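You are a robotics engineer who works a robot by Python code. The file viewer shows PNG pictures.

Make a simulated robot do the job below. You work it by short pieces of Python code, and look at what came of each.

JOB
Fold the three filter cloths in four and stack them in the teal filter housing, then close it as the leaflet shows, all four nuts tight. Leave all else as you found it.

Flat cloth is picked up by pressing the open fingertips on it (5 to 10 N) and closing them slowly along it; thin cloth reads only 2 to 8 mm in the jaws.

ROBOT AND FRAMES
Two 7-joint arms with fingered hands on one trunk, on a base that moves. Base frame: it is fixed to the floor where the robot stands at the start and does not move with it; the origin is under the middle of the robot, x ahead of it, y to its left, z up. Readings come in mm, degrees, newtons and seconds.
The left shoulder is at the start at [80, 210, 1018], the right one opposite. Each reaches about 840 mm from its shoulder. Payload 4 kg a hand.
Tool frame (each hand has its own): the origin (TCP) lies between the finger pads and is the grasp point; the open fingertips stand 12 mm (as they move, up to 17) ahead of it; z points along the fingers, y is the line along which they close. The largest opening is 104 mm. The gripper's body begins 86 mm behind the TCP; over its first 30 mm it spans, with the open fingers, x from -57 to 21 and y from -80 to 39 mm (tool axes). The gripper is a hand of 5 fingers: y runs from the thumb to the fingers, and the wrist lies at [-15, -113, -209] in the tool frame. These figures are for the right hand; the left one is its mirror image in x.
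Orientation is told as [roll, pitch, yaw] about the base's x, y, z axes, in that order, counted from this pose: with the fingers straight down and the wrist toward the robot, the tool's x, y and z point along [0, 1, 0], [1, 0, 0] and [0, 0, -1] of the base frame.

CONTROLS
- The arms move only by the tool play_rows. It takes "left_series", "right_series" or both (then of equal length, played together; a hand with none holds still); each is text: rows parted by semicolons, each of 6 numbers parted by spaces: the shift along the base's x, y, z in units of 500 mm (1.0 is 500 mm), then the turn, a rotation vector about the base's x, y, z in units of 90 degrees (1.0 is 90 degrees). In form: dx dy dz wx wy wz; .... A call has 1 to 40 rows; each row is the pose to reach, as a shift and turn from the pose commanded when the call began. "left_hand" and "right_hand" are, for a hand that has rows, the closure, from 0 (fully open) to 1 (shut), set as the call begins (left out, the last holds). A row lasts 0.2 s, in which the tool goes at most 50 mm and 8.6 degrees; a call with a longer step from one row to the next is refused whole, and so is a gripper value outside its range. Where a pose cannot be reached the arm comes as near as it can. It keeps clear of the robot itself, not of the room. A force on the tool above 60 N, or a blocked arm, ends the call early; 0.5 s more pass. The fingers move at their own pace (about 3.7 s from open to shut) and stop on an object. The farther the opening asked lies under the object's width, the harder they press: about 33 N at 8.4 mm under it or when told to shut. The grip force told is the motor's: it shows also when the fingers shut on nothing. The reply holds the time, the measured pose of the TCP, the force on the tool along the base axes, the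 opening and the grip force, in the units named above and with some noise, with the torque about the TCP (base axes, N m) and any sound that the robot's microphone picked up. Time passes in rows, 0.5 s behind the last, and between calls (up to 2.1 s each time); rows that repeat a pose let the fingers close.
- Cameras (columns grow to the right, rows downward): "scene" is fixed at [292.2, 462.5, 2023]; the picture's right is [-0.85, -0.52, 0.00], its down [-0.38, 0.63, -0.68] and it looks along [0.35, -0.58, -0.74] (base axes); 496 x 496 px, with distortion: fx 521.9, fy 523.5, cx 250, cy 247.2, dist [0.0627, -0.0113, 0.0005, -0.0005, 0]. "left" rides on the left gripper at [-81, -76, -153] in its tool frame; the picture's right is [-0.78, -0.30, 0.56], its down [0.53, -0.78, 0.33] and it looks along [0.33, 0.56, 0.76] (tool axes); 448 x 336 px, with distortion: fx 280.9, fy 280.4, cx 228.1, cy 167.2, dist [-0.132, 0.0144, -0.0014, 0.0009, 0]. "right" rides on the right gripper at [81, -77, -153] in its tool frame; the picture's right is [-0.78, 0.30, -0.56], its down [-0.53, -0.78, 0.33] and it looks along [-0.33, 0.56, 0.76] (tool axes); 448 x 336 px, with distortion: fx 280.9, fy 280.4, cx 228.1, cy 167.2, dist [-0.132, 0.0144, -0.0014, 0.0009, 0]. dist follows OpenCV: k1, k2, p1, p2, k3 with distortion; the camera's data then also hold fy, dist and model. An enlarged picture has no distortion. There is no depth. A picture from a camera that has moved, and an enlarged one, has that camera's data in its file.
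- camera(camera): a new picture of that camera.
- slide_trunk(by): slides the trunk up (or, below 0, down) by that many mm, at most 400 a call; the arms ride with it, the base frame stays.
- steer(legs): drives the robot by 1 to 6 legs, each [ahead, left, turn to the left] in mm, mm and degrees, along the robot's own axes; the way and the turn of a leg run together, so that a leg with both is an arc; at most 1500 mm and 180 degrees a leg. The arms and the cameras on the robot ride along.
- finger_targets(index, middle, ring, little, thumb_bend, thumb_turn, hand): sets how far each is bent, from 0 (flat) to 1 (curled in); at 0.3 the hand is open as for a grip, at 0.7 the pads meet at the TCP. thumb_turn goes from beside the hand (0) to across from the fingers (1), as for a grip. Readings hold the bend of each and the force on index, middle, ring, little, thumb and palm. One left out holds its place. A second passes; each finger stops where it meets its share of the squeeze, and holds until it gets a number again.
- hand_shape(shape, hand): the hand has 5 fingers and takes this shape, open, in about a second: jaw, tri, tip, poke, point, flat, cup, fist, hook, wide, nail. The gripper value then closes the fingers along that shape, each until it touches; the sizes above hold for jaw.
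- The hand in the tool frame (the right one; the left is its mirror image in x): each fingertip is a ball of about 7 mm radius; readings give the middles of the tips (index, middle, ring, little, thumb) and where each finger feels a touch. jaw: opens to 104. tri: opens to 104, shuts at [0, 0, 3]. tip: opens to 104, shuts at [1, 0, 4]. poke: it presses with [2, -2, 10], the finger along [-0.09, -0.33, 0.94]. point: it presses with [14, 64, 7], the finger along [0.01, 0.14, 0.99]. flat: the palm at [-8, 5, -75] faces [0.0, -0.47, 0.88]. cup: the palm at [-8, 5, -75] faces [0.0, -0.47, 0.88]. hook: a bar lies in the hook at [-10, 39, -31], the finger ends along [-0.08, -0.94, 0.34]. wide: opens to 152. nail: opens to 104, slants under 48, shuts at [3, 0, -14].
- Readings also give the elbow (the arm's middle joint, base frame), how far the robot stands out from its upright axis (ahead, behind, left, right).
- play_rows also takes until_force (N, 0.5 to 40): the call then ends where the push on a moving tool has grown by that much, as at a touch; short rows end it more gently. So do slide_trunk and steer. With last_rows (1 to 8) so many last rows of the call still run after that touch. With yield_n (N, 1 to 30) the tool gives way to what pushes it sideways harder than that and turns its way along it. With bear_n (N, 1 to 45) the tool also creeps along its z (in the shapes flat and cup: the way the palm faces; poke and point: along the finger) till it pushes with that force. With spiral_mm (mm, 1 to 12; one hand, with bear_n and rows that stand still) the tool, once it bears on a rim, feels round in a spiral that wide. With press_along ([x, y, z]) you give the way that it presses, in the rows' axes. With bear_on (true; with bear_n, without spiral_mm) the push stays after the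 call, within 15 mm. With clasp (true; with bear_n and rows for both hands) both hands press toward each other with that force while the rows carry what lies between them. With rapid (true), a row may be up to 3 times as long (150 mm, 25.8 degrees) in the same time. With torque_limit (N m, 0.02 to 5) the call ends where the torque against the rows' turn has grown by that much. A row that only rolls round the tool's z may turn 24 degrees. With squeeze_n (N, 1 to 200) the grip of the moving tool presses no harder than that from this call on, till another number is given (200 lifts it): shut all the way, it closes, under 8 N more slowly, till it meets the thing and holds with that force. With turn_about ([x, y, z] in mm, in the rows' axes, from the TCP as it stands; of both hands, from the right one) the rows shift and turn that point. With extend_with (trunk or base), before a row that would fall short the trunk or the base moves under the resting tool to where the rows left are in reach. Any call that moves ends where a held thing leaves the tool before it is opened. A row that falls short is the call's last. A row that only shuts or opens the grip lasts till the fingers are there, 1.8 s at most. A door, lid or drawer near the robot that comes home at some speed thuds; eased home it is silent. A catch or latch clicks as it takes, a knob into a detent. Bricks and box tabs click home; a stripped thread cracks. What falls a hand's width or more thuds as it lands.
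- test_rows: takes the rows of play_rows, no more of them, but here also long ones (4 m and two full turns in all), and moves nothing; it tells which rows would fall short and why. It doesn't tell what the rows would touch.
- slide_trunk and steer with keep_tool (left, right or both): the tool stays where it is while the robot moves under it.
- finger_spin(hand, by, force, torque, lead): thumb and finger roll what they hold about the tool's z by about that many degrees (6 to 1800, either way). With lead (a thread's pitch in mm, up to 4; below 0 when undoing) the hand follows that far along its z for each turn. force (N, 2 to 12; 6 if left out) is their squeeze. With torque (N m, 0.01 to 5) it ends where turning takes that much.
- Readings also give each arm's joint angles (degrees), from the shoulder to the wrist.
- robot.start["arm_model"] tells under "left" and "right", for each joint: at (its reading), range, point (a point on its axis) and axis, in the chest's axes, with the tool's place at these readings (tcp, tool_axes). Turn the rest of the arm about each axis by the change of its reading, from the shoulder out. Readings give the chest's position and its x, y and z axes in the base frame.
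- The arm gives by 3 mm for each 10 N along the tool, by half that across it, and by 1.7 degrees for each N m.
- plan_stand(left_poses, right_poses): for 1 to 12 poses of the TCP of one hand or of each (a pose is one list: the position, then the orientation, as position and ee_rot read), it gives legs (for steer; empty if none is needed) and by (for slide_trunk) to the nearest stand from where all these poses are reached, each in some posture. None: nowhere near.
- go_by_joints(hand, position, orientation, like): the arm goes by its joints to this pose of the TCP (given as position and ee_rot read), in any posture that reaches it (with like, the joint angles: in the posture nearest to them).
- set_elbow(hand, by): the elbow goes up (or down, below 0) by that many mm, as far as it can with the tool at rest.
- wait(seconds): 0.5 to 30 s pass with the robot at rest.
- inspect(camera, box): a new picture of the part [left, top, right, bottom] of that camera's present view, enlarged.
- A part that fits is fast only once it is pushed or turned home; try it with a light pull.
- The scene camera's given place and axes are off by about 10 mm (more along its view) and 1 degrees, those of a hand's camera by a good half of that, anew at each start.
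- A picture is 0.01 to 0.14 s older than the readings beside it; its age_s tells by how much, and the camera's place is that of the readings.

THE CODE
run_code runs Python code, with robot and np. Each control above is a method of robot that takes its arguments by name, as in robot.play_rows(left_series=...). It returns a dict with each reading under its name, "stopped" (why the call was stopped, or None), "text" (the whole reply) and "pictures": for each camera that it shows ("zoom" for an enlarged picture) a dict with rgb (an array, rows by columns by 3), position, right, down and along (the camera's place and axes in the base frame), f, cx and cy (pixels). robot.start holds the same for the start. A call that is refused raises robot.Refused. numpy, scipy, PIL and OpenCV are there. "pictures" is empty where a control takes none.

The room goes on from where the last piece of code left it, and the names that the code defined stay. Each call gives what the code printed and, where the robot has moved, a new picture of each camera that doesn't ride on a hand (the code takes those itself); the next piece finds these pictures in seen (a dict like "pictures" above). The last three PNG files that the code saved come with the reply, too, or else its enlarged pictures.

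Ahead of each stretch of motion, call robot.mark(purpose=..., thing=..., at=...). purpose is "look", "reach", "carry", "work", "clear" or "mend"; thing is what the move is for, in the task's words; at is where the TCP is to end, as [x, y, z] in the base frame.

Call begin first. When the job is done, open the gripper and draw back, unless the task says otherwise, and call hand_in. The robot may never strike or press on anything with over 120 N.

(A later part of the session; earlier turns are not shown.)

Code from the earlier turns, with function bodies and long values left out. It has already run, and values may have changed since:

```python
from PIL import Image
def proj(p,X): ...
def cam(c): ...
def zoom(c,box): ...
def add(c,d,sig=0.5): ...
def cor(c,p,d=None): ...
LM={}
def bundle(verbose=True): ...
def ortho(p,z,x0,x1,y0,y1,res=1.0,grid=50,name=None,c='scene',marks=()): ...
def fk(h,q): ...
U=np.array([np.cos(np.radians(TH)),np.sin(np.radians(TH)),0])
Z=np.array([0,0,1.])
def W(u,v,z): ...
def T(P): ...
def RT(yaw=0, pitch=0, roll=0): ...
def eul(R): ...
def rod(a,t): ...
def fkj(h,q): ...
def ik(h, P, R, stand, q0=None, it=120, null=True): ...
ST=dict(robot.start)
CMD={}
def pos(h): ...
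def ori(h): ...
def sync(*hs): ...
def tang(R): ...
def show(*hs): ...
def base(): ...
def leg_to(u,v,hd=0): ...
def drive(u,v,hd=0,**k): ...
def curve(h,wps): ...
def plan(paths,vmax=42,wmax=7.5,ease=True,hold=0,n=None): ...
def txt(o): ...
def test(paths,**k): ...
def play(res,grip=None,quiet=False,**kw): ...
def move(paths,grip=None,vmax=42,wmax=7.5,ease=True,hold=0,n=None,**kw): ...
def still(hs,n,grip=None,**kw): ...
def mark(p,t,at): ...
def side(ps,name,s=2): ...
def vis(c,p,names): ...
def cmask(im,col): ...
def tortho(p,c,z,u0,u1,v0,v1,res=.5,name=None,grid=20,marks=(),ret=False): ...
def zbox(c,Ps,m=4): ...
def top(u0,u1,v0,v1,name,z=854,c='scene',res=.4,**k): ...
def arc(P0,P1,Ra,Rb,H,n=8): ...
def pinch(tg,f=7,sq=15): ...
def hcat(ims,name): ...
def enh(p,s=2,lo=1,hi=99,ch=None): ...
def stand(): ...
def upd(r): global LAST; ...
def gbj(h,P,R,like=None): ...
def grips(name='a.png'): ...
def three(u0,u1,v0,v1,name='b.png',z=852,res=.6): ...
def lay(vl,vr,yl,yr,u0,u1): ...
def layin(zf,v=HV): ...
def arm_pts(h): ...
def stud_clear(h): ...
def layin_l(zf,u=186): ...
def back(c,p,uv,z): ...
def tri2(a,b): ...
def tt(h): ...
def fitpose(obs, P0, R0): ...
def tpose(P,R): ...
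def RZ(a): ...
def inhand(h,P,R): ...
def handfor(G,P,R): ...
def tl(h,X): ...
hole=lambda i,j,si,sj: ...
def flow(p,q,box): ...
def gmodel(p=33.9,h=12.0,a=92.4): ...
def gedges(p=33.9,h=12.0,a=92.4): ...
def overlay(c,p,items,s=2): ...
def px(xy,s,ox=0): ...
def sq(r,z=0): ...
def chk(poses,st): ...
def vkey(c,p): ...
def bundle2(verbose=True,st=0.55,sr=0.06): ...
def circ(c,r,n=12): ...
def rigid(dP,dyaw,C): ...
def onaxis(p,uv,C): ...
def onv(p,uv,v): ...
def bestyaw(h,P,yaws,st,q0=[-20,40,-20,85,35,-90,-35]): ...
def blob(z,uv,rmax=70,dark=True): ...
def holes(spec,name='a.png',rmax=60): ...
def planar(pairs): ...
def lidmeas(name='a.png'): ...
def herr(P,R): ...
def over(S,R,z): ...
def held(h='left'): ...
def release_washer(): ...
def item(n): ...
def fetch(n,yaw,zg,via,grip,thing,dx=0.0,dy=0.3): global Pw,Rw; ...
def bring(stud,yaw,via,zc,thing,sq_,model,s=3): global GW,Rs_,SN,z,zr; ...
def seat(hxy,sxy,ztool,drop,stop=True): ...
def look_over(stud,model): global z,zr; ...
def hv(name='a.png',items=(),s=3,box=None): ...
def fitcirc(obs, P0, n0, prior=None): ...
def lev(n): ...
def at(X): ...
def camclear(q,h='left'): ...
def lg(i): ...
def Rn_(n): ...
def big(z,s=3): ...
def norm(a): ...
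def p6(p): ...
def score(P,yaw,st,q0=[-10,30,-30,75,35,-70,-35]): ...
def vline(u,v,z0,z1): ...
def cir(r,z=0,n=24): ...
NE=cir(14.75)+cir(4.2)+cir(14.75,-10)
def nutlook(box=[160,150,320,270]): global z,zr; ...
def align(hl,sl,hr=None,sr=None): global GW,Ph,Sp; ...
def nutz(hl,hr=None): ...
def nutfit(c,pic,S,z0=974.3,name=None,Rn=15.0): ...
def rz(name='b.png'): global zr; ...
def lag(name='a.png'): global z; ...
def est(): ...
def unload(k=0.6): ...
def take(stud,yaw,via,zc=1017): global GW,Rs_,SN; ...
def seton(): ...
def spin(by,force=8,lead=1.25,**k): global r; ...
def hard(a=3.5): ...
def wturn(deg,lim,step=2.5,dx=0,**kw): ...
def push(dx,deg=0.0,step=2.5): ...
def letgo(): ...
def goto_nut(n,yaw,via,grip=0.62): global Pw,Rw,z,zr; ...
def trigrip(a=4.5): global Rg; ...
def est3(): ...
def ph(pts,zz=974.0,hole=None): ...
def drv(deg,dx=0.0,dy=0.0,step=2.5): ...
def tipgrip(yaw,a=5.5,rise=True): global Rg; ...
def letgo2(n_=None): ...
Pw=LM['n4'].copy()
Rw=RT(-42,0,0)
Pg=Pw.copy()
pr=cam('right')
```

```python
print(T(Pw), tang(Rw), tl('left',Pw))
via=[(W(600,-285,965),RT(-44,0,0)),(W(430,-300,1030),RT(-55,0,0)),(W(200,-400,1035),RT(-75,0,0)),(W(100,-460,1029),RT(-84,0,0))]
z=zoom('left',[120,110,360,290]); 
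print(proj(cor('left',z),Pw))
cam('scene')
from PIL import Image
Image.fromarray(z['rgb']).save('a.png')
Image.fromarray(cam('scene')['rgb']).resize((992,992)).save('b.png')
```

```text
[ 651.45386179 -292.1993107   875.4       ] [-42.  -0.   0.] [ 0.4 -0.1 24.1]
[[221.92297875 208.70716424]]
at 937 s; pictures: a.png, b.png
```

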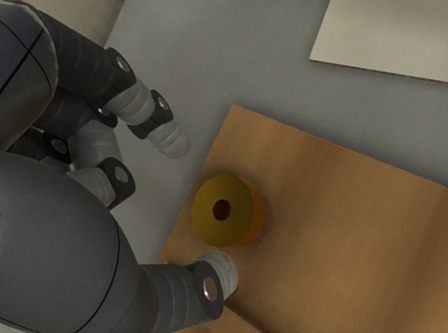

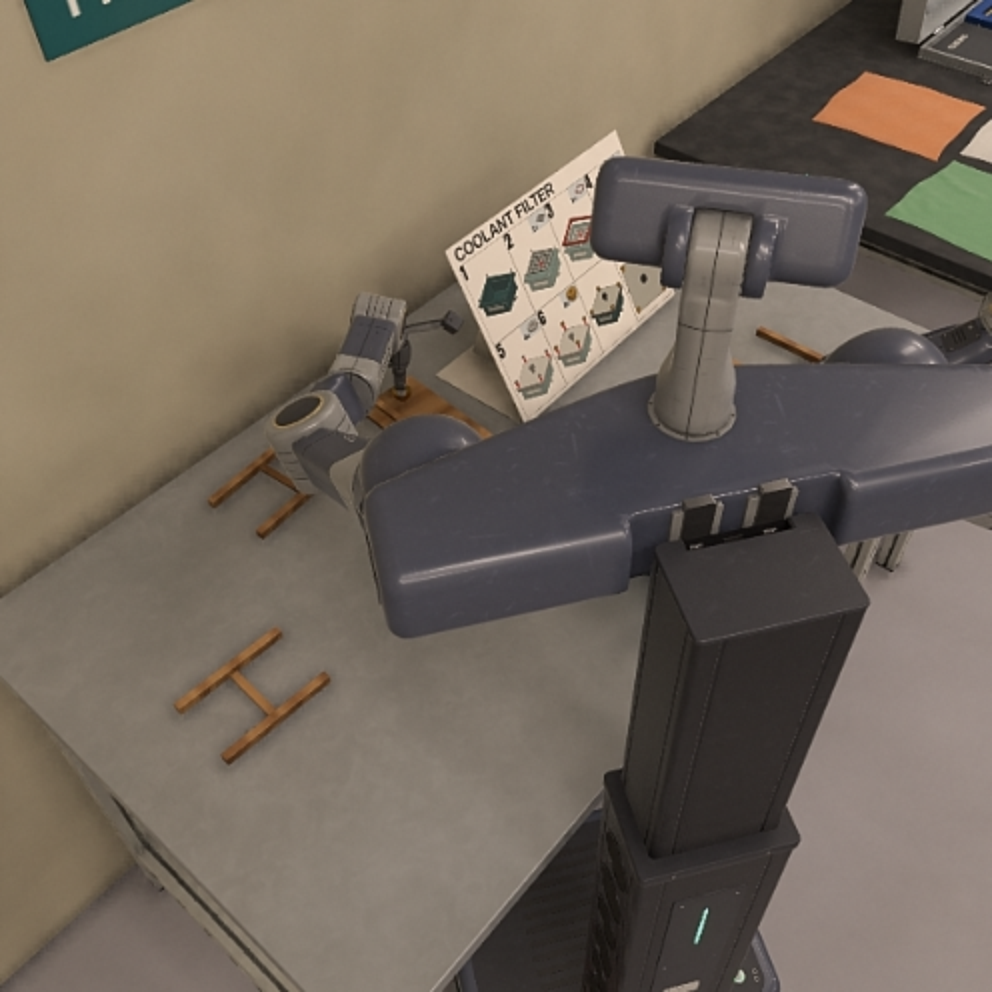

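```python
Rs_=RT(-85,0,0)
test({'left':via+[(LM['s_nr']+Z*41.7,Rs_)]},vmax=34)
```

```text
21 rows: every row is in reach
left fingertips at the last pose, as now bent (base frame): [[506.0, -590.0, 1012.0], [517.0, -560.0, 1063.0], [534.0, -559.0, 1071.0], [546.0, -559.0, 1078.0], [511.0, -536.0, 1013.0]]
at 937 s; pictures: scene
```

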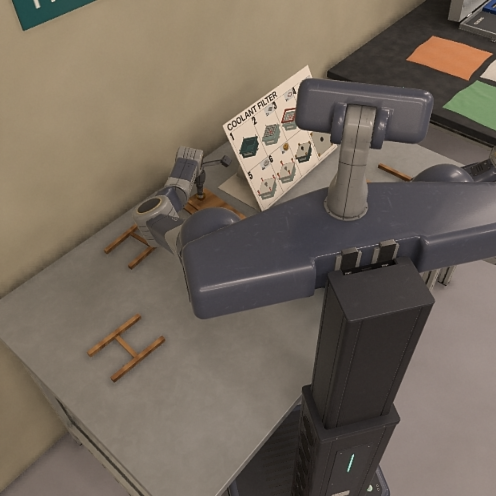

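```python
take('s_nr',-85,via)
```

```text
left T [ 651.4 -292.4  873.9] ypr [-42.2  -0.   -0.2] F [0.8, -1.9, 1.3] w 38.2 g 0.0 ff [0.1, 0.1, 0.0, 0.0, 0.0, 0.1] q [12, 65, -77, 28, 59, -37, 13] elb [ 406.   33. 1162.]
nut in hand [ 0.2 -0.1 -1.5]
left T [ 650.9 -292.2  873.8] ypr [-42.2  -0.   -0.2] F [1.0, -2.4, 0.8] w 22.8 g 7.3 ff [6.8, 0.0, 0.0, 0.1, 6.8, 0.0] q [13, 65, -77, 28, 59, -37, 13] elb [ 406.   34. 1162.]
[[0.1, 17.3, 4.5], [0.1, -22.3, 2.6]] [[-0.8, 12.9, 3.9], None, None, None, [1.6, -16.2, 3.4]]
left T [  84.  -467.5 1017.5] ypr [-85.   -0.   -0.1] F [0.6, -1.5, -0.2] w 22.3 g 6.8 ff [6.6, 0.1, 0.0, 0.0, 6.8, 0.0] q [-29, 75, -82, 68, 45, -66, 51] elb [ 297. -133. 1214.]
[[0.1, 17.3, 4.5], [0.2, -21.9, 3.2]] [[-0.9, 13.5, 4.2], None, None, None, [0.3, -15.7, 2.3]] None
right px [253. 155.]
at 946 s; pictures: scene, a.png, b.png
```

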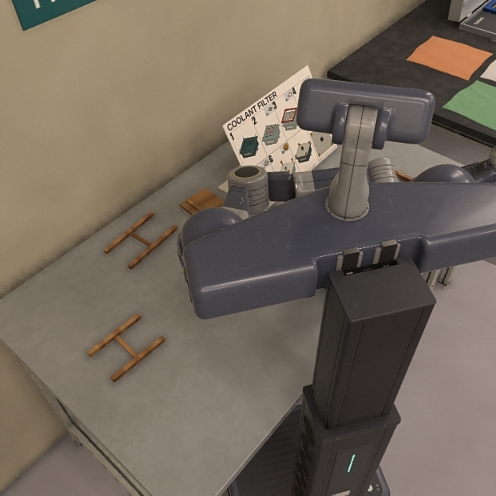

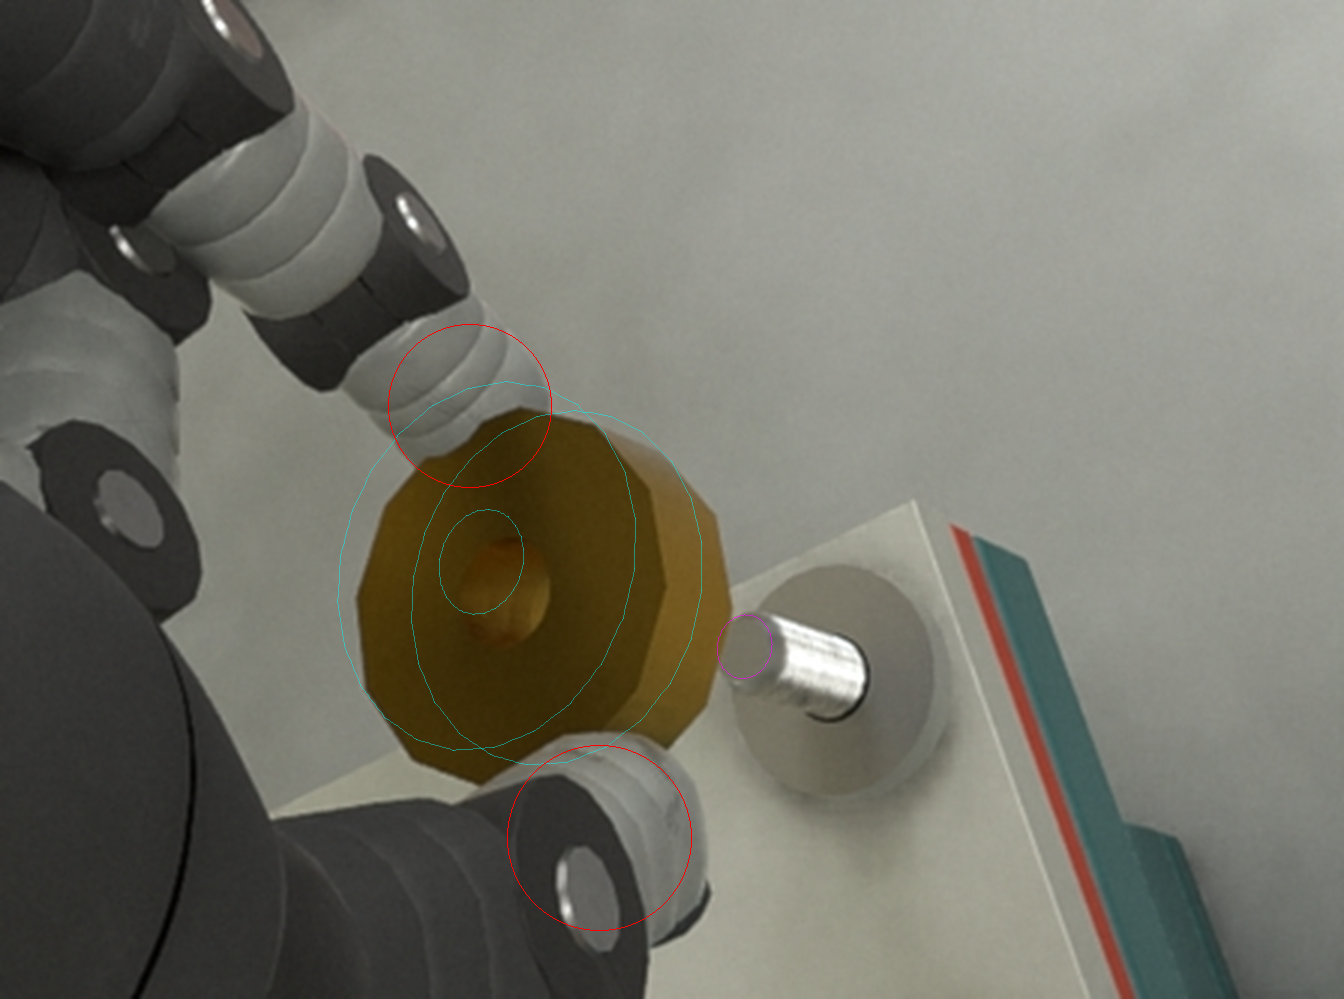

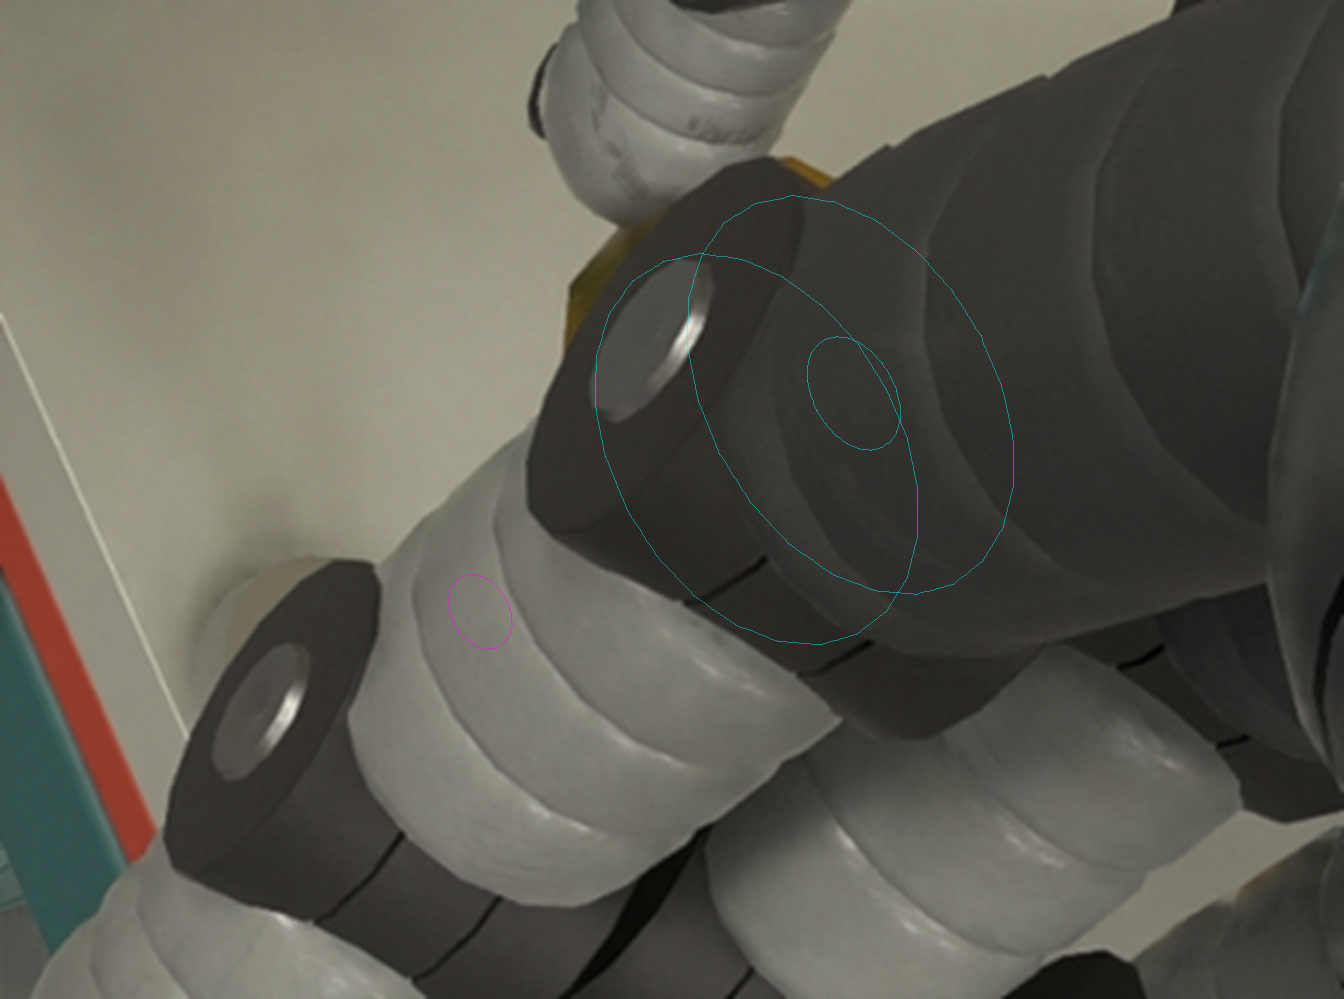

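```python
align((506,591),(747,648))
```

```text
tool [  83.3 -467.5 1016.9] hole [  83.1 -465.5 1018.1] stud [  84.7 -468.4  975.3] in hand [-0.  -2.1 -1.2]
at 946 s; pictures: none, as the robot has not moved
```

```python
seton()
```

```text
left T [  85.7 -470.4  979.8] ypr [-85.  -0.   0.] F [0.8, -1.8, 0.4] w 22.3 g 6.5 ff [7.2, 0.0, 0.0, 0.0, 6.6, 0.0] q [-29, 72, -85, 66, 43, -62, 52] elb [ 293. -131. 1199.]
None
left T [  86.  -470.7  977.5] ypr [-85.   -0.   -0.1] F [2.3, -2.5, 0.1] w 22.1 g 7.3 ff [7.6, 0.1, 0.0, 0.1, 6.4, 0.0] q [-29, 72, -85, 65, 43, -61, 52] elb [ 293. -131. 1198.]
nut top over stud tip 3.4 [1.46, -1.93, 0.22]
[[0.1, 17.3, 4.5], [0.2, -21.9, 3.2]] [[-1.1, 12.7, 4.2], None, None, None, [1.1, -16.0, 3.5]] None
right px [244. 161.]
at 949 s; pictures: scene, a.png, b.png
```

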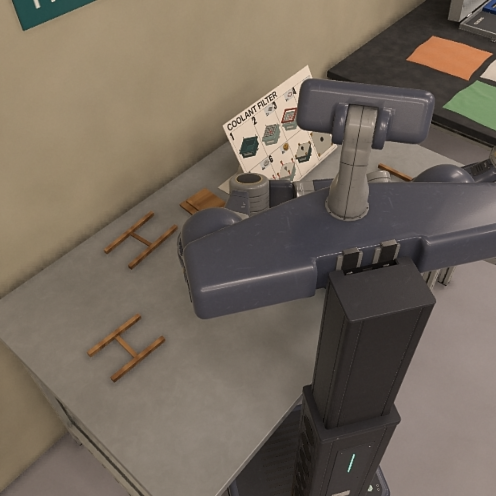

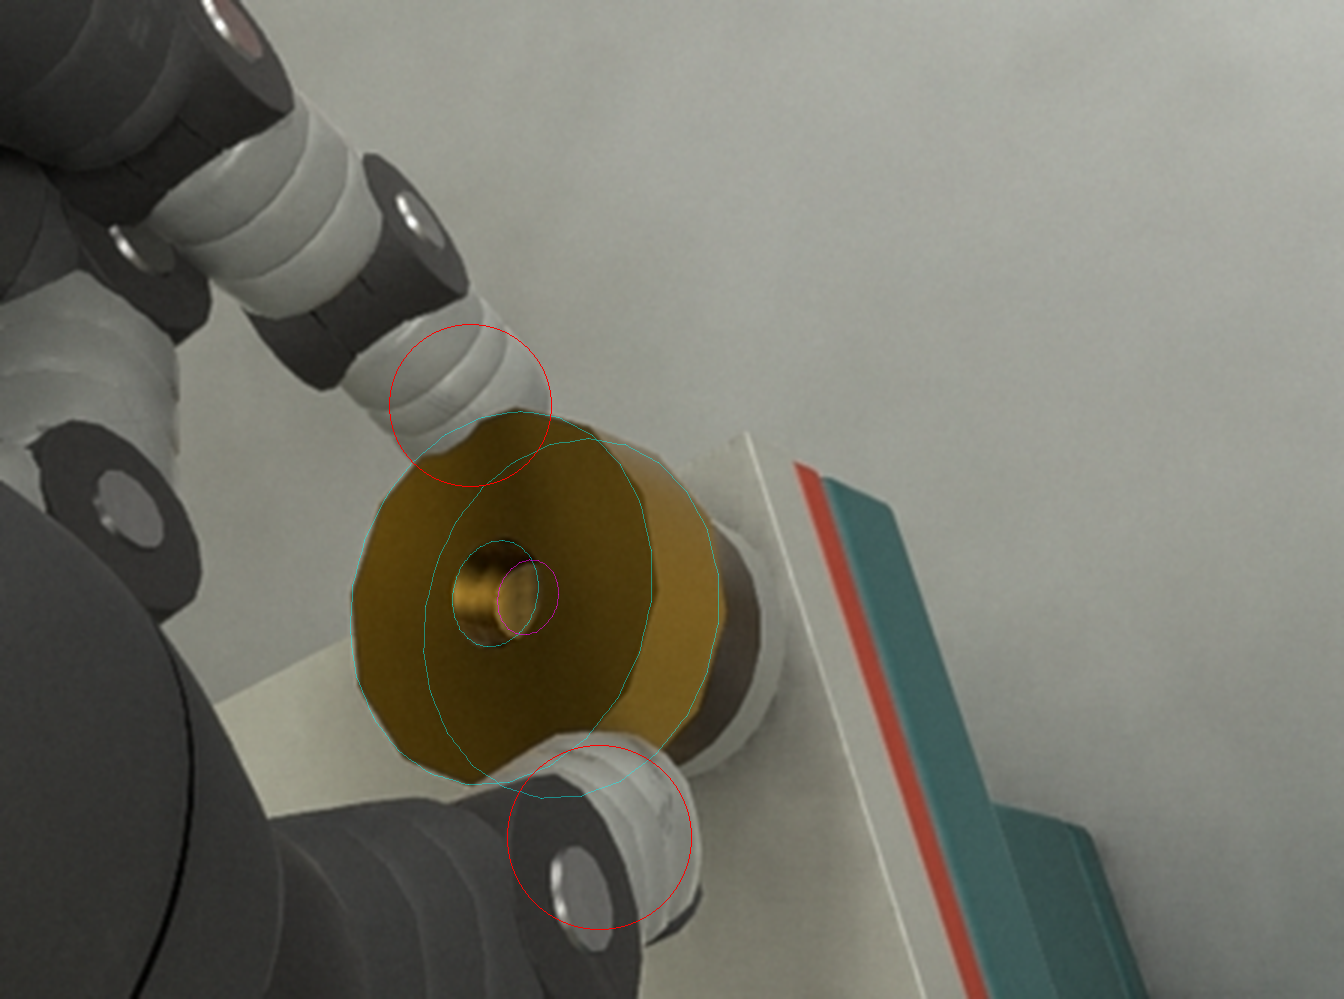

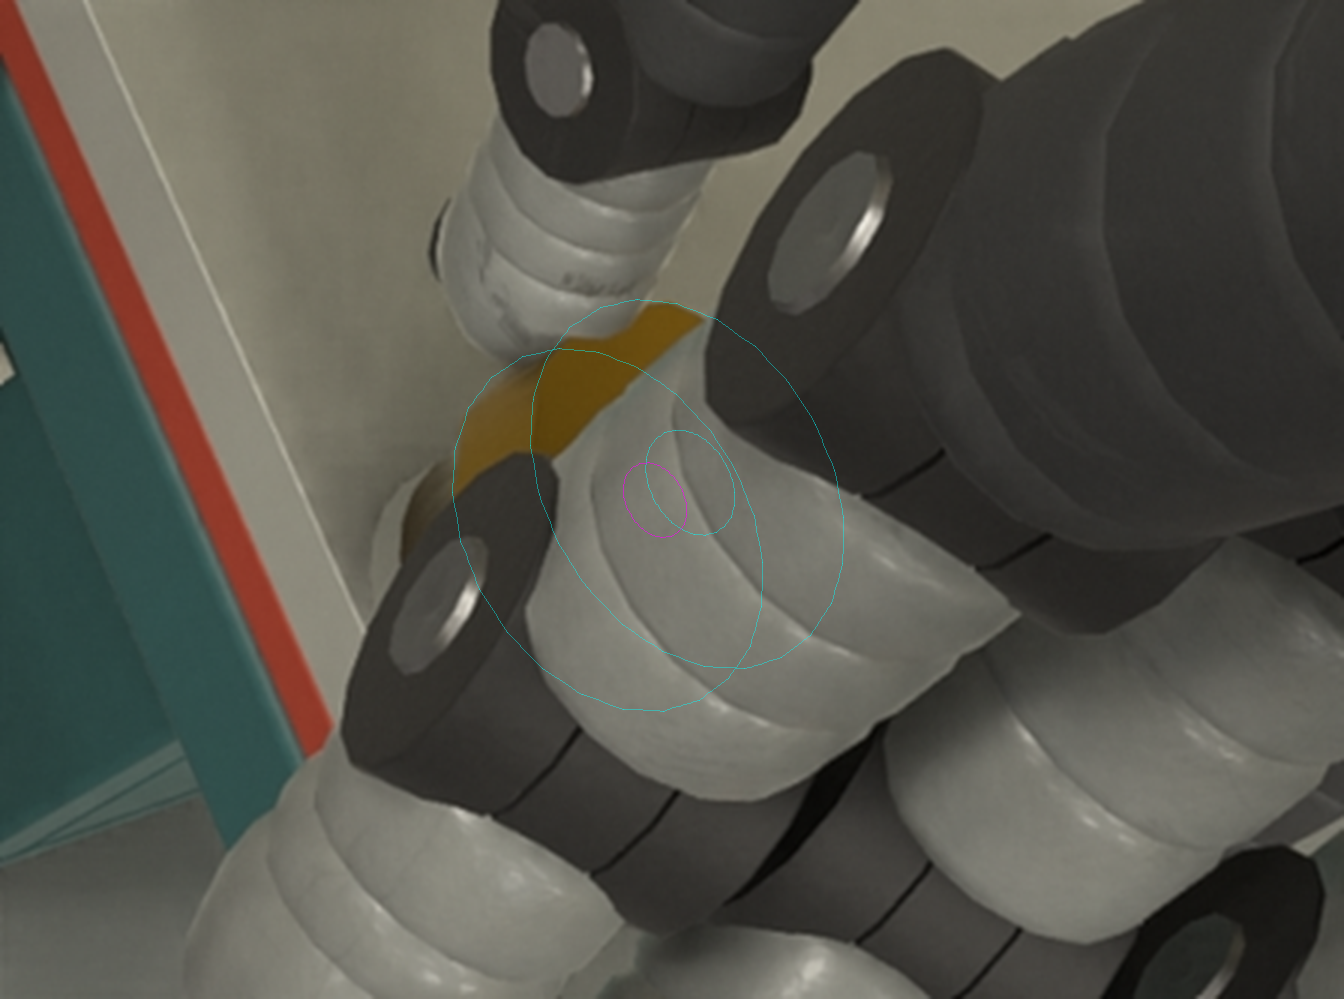

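```python
lag(); print(ST['text'])
```

```text
nut z 979.12 phase 8.9  nut-in-hand 3.9 cost 14
time_s: 949.3
left_position: [510.1, -565.8, 977.5]
left_ee_rot: [-0.1, 0.0, -94.8]
left_force: [2.3, -2.5, 0.1]
left_mean force: [1.46, -1.93, 0.22]
left_ft_torque: [0.29, 0.21, -0.02]
left_gripper_width: 22.1
left_grasp_force: 7.3
left_shape: tip
left_bend: [0.61, 1.0, 1.0, 1.0, 0.61, 1.0]
left_finger forces: [7.6, 0.1, 0.0, 0.1, 6.4, 0.0]
left_fingertips: [[0.1, 17.3, 4.5], [8.1, -3.5, -58.4], [25.1, -5.8, -65.9], [36.3, -5.2, -69.9], [0.2, -21.9, 3.2]]
left_touch: [[-1.1, 12.7, 4.2], -, -, -, [1.1, -16.0, 3.5]]
left_joint angles: [-29.3, 71.7, -85.0, 65.3, 42.9, -61.2, 51.9]
left_elbow: [772.0, -266.0, 1198.0]
right_position: [355.6, -591.6, 1089.0]
right_ee_rot: [0.0, 0.3, 30.5]
right_force: [0.5, -1.1, 0.7]
right_mean force: [0.48, -1.29, 0.69]
right_ft_torque: [-0.06, 0.01, -0.02]
right_gripper_width: 38.2
right_grasp_force: 0.1
right_shape: jaw
right_bend: [0.54, 0.55, 0.55, 0.55, 0.55, 1.0]
right_finger forces: [0.1, 0.1, 0.1, 0.1, 0.1, 0.0]
right_fingertips: [[6.5, 26.6, 3.7], [-11.4, 26.0, 3.8], [-28.9, 26.2, 1.4], [-43.5, 29.2, -12.2], [-0.2, -27.5, 3.3]]
right_joint angles: [106.8, 70.0, -69.0, 95.2, 109.5, -109.3, -79.8]
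right_elbow: [126.0, -419.0, 1185.0]
left joints allow a turn about the tool's z of: [80.0, -80.0]
trunk travel left (down, up): [-670.0, 170.0]
robot x, y, heading: [469.6, -92.2, -44.4]
stands out: [420.0, 270.0, 300.0, 600.0]
chest position: [468.1, -97.5, 1294.0]
chest axes: [[0.7165, -0.6975, -0.0021], [0.6975, 0.7165, 0.0022], [0.0, -0.0031, 1.0]]
at 949 s; pictures: a.png
```

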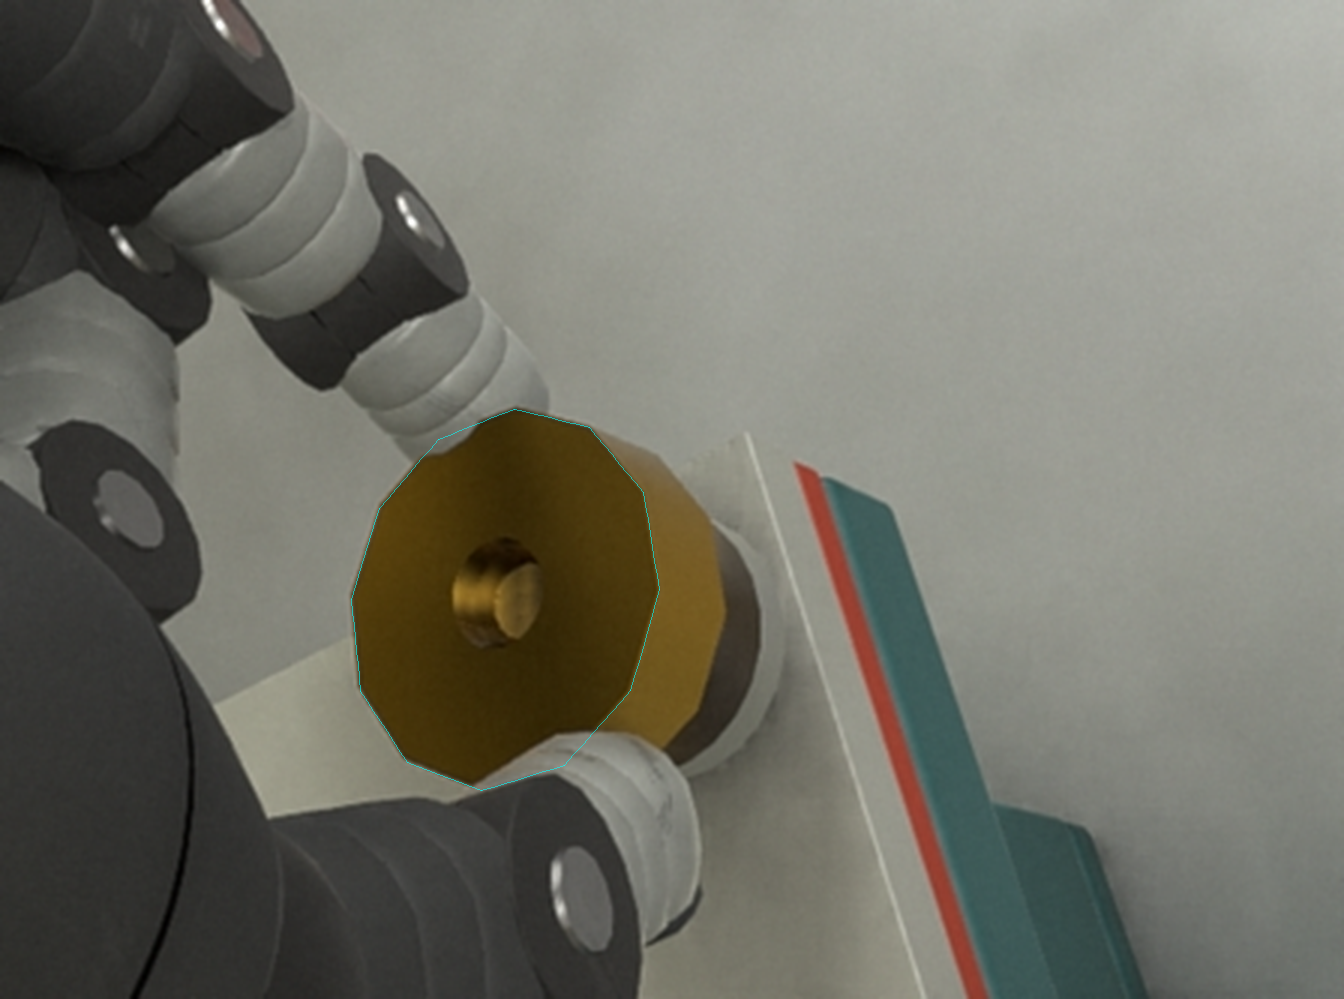

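```python
mark('work','nut',pos('left')-Z*5)
spin(1140,8); lag()
```

```text
>> None ['fingers rolled: 1128.0', 'strokes: 30']
took 59.3 ['time_s: 1008.6', 'fingers rolled: 1128.0', 'strokes: 30'] None
left T [  85.3 -470.8  973.5] ypr [-85.   -0.   -0.1] F [0.6, -0.4, -0.3] w 28.8 g 0.0 ff [0.1, 0.0, 0.0, 0.1, 0.0, 0.0] q [-29, 71, -85, 65, 42, -61, 52] elb [ 292. -130. 1196.]
nut z 974.39 phase 13.0  nut-in-hand 8.0 cost 3
at 1009 s; pictures: scene, a.png
```

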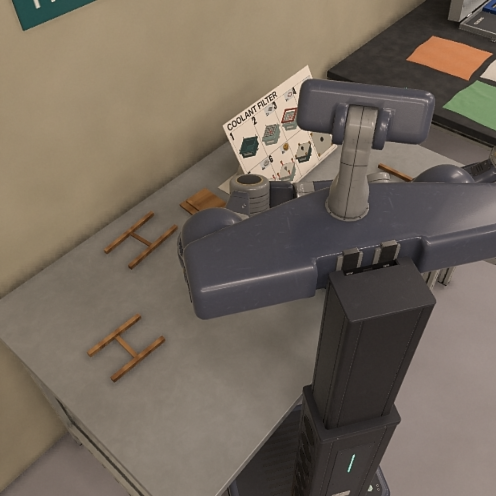

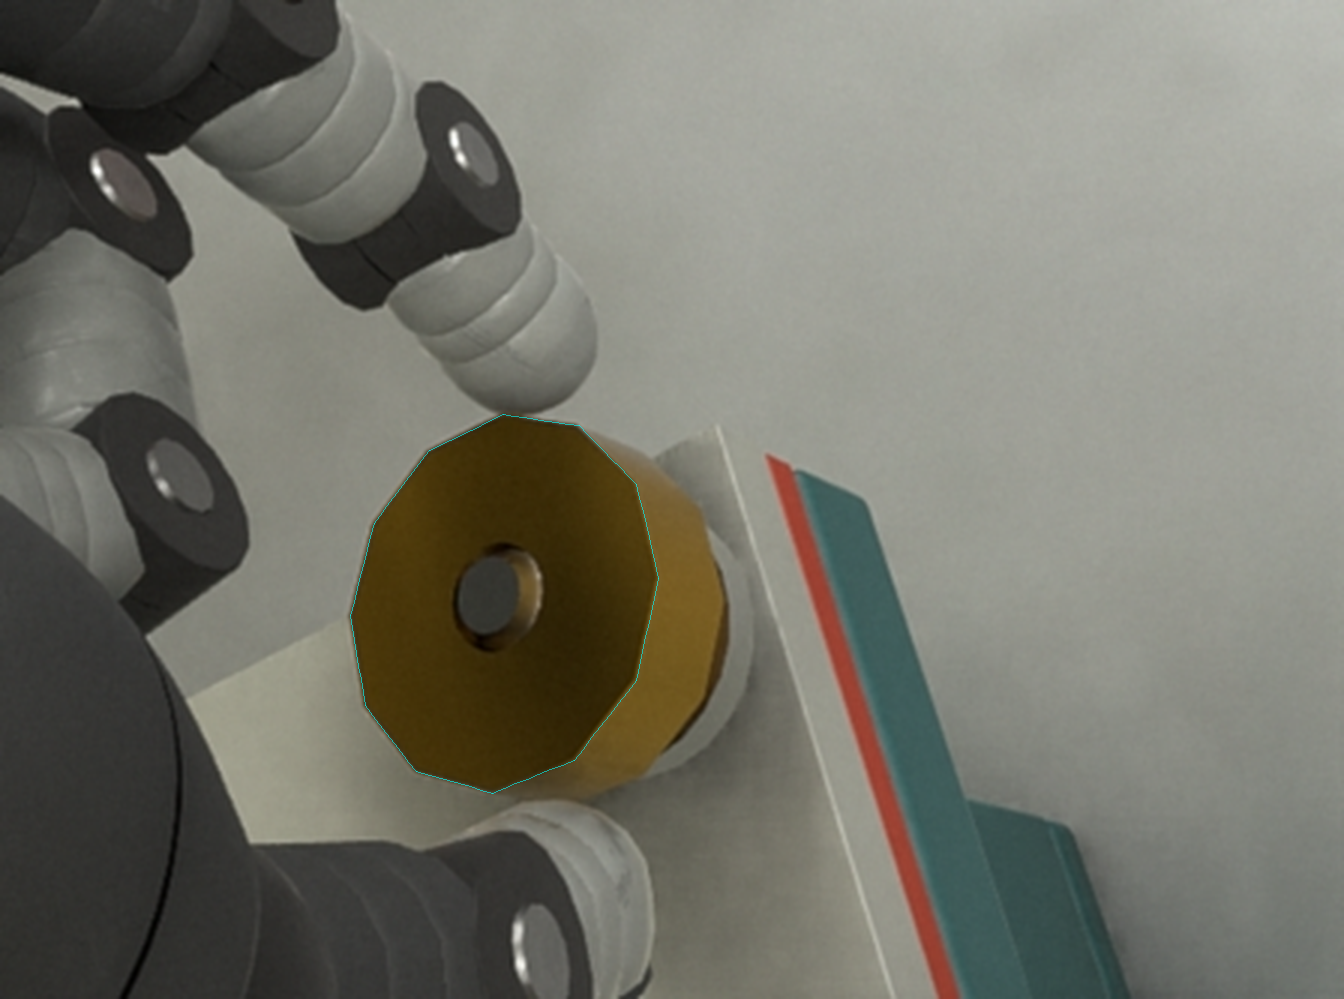

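```python
spin(220,12); lag()
```

```text
>> it turns too hard, or the strokes slip, at about 0.21 N m ['fingers rolled: 205.0', 'strokes: 8', 'stopped: it turns too hard, or the strokes slip, at about 0.21 N m']
took 19.0 ['time_s: 1027.6', 'fingers rolled: 205.0', 'strokes: 8', 'stopped: it turns too hard, or the strokes slip, at about 0.21 N m'] it turns too hard, or the strokes slip, at about 0.21 N m
left T [  85.  -470.8  975.7] ypr [-85.2  -0.   -0.1] F [0.7, -1.6, 1.2] w 29.2 g 0.0 ff [0.0, 0.0, 0.1, 0.1, 0.0, 0.1] q [-29, 71, -85, 65, 43, -61, 52] elb [ 292. -130. 1197.]
nut z 974.37 phase 10.6  nut-in-hand 5.8 cost 6
at 1028 s; pictures: scene, a.png
```

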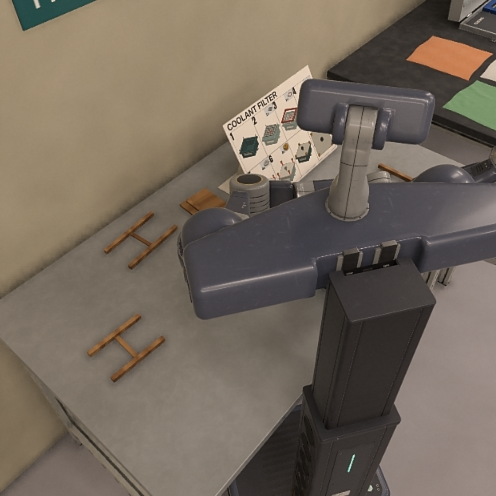

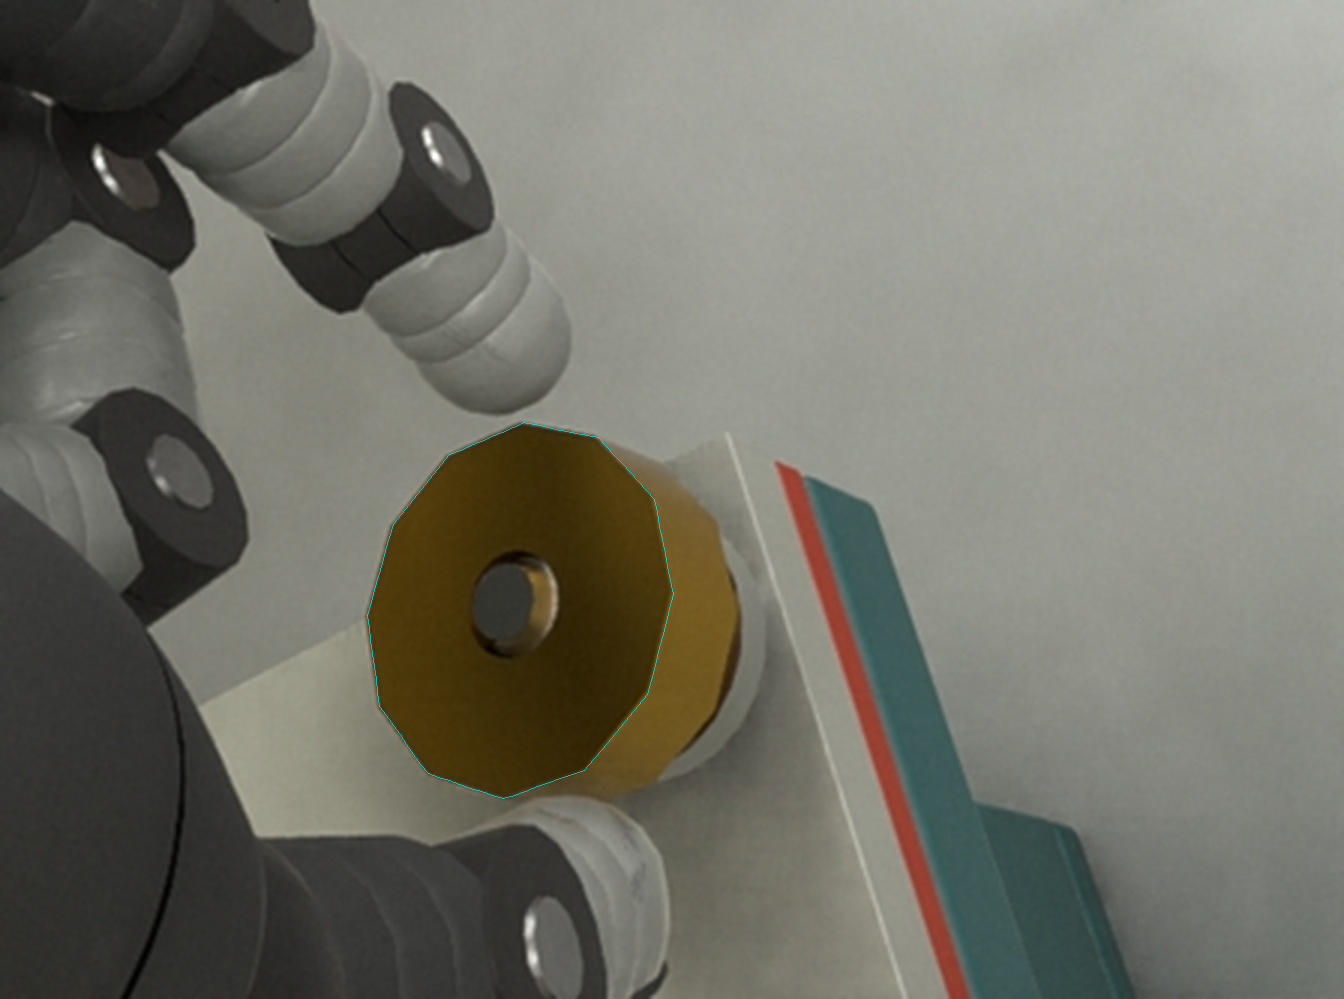

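```python
trigrip(4.0)
drv(8,-10); lag(None); est3()
```

```text
open 43.9 nut [-3.6 -0.3 -4.5]
left T [  89.  -468.4  970.6] ypr [-85.1  -0.   -0.1] F [1.6, -1.5, 0.3] w 18.4 g 26.4 ff [13.4, 9.1, 0.1, 0.0, 22.2, 0.1] q [-29, 70, -84, 66, 42, -61, 51] elb [ 294. -126. 1191.]
[[-9.1, 18.3, 4.0], [9.6, 14.1, 2.3], [0.3, -18.0, 1.8]] [[-9.5, 14.8, 3.8], [5.6, 11.1, 3.8], None, None, [0.3, -12.6, 2.0]] nut [-4.1 -0.1 -4.7]
nut z 974.23 phase 10.5  nut-in-hand 5.6 cost 13
left T [  88.1 -468.9  970.5] ypr [-92.2  -0.1   0.4] F [11.4, -2.7, 2.1] w 18.4 g 26.2 ff [12.1, 16.4, 0.1, 0.0, 24.1, 0.0] q [-28, 71, -85, 65, 46, -57, 43] elb [ 299. -125. 1195.]
torque [0.37, 0.09, 0.12] -> [0.38, 0.12, 0.22] None []
[[-8.3, 19.0, 3.4], [10.2, 14.0, 3.8], [-1.2, -18.2, 3.0]] nut [-3.1 -0.2 -4.8] F tool [11.7  0.3 -2. ]
nut z 973.97 phase 9.6  nut-in-hand 11.8 cost 14
est torque 0.17 [5.1 0.3] [[-3.7, 15.2], [10.1, 11.6], [2.6, -12.8]]
at 1035 s; pictures: scene, 1430_zoom.png, 1432_zoom.png
```

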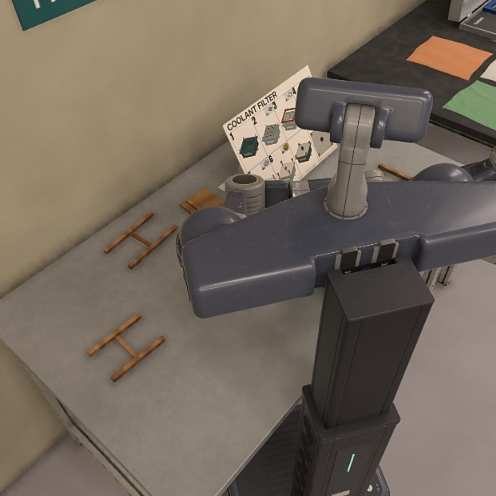

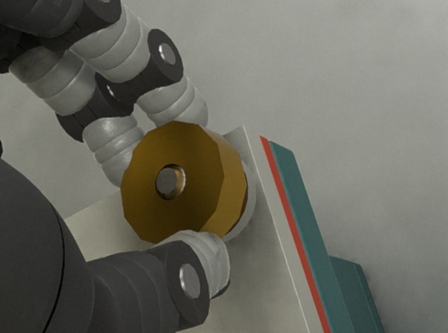

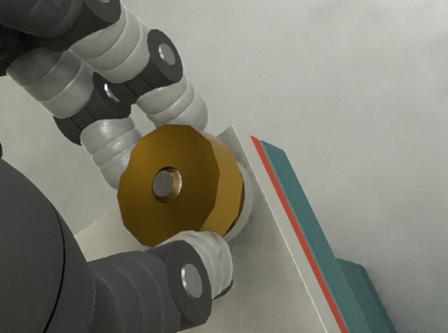

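```python
drv(10,-4); lag(None); est3()
drv(10,-3); lag(None); est3()
```

```text
left T [  88.3 -468.7  970.4] ypr [-1.017e+02 -1.000e-01  7.000e-01] F [17.5, -5.8, 0.2] w 18.4 g 26.1 ff [11.9, 26.0, 0.0, 0.1, 25.1, 0.0] q [-26, 71, -85, 64, 52, -53, 29] elb [ 304. -121. 1194.]
torque [0.38, 0.12, 0.22] -> [0.38, 0.05, 0.36] None []
[[-9.1, 17.7, 3.6], [10.2, 14.0, 3.8], [-1.9, -18.3, 2.7]] nut [-3.2  0.6 -4.9] F tool [18.4 -1.   0. ]
nut z 973.26 phase 6.7  nut-in-hand 18.4 cost 12
est torque 0.23 [-0.5  8.5] [[-3.4, 14.1], [10.6, 11.7], [2.7, -13.2]]
left T [  89.4 -469.3  970.4] ypr [-1.114e+02 -1.000e-01  1.100e+00] F [19.8, -13.4, 0.0] w 18.6 g 25.8 ff [13.8, 30.3, 0.0, 0.0, 23.4, 0.0] q [-25, 72, -85, 63, 61, -50, 14] elb [ 311. -118. 1197.]
torque [0.38, 0.05, 0.36] -> [0.41, 0.01, 0.53] None []
[[-9.6, 19.4, 3.3], [10.7, 12.4, 2.6], [-6.3, -17.4, 2.1]] nut [-4.3  1.  -5. ] F tool [23.9  1.2  0.5]
nut z 973.24 phase 3.7  nut-in-hand 25.1 cost 16
est torque 0.35 [ 1.9 14. ] [[-2.8, 14.2], [11.5, 10.9], [0.0, -13.9]]
at 1037 s; pictures: scene, 1435_zoom.png, 1437_zoom.png
```

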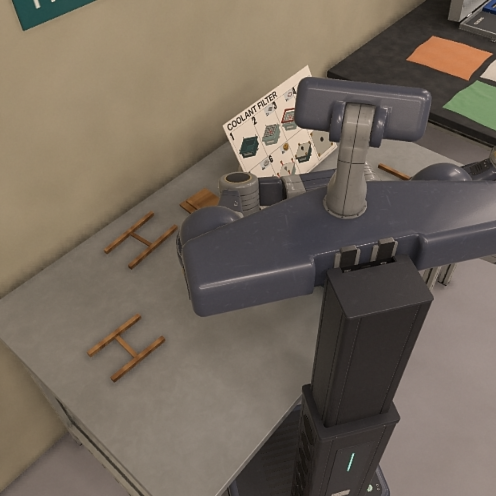

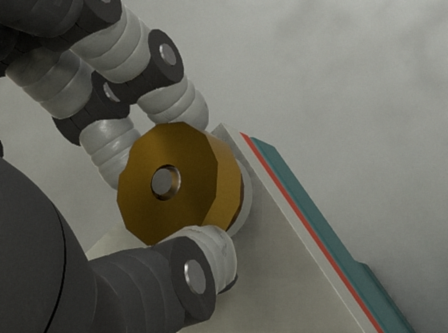

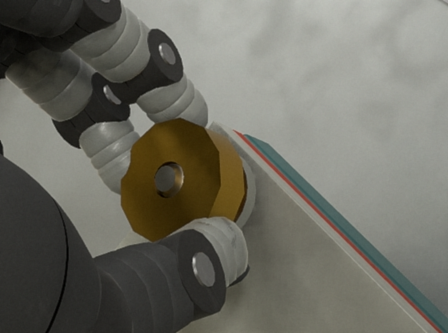

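```python
drv(8,0); lag(); est3()
```

```text
left T [  90.2 -469.9  970.2] ypr [-1.192e+02  1.000e-01  9.000e-01] F [17.9, -17.9, -0.5] w 18.6 g 25.6 ff [14.5, 33.3, 0.1, 0.1, 23.4, 0.0] q [-24, 71, -83, 60, 69, -49, 0] elb [ 312. -116. 1193.]
torque [0.41, 0.01, 0.53] -> [0.27, -0.08, 0.47] None []
[[-8.6, 18.7, 5.2], [10.0, 11.8, 3.2], [-7.6, -16.9, 2.3]] nut [-5.1  1.5 -5.2] F tool [25.2  2.6  0.9]
nut z 972.92 phase 0.5  nut-in-hand 29.7 cost 18
est torque 0.28 [ 1.7 10.9] [[-1.4, 13.5], [12.2, 8.9], [-1.2, -14.6]]
at 1038 s; pictures: scene, a.png
```

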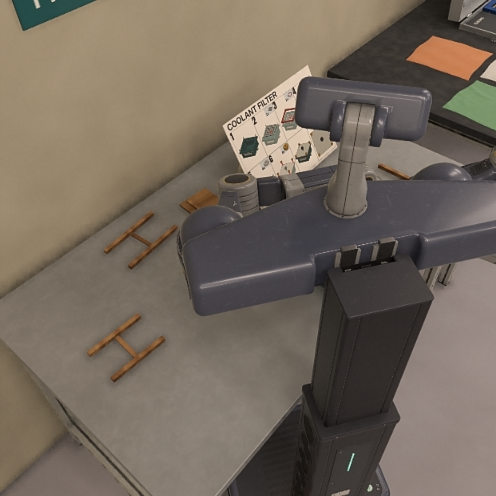

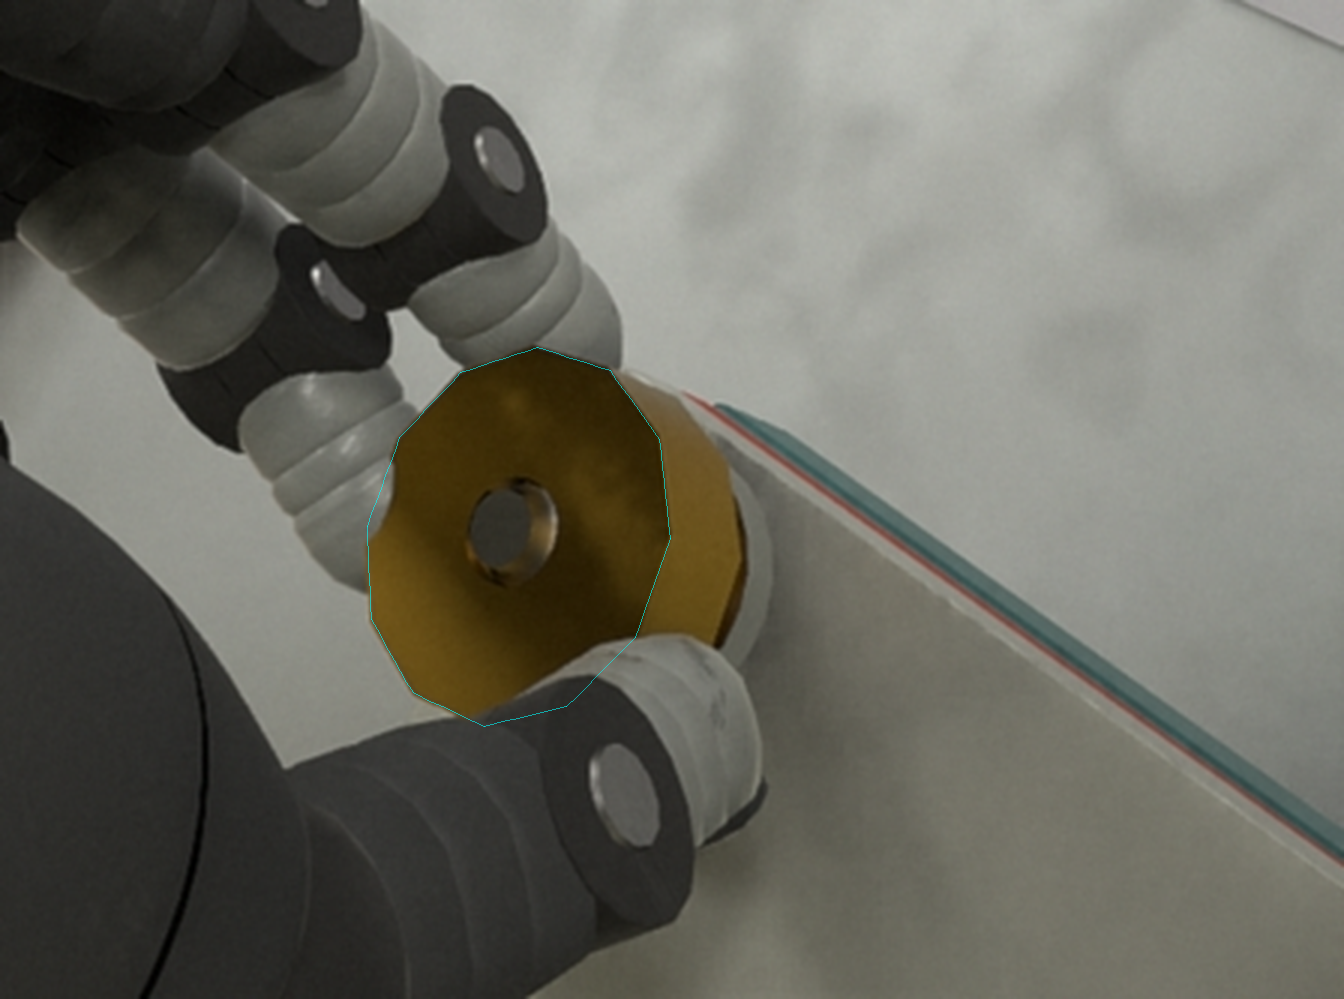

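```python
drv(10,0); lag(None); est3()
```

```text
left T [  91.5 -470.4  970.3] ypr [-129.3    0.3    1. ] F [16.3, -23.7, 0.0] w 18.4 g 25.4 ff [15.6, 37.4, 0.0, 0.1, 23.7, 0.0] q [-25, 70, -79, 56, 78, -51, -19] elb [ 309. -116. 1188.]
torque [0.27, -0.08, 0.47] -> [0.32, 0.01, 0.35] None []
[[-8.3, 19.7, 5.4], [10.5, 12.2, 1.7], [-10.5, -16.8, 2.2]] nut [-6.1  2.8 -5.1] F tool [28.6  3.2  0.5]
nut z 972.24 phase 26.5  nut-in-hand 5.8 cost 24
est torque 0.35 [ 3.  12.3] [[-0.9, 13.4], [13.1, 8.3], [-2.3, -14.7]]
at 1039 s; pictures: scene, 1443_zoom.png
```

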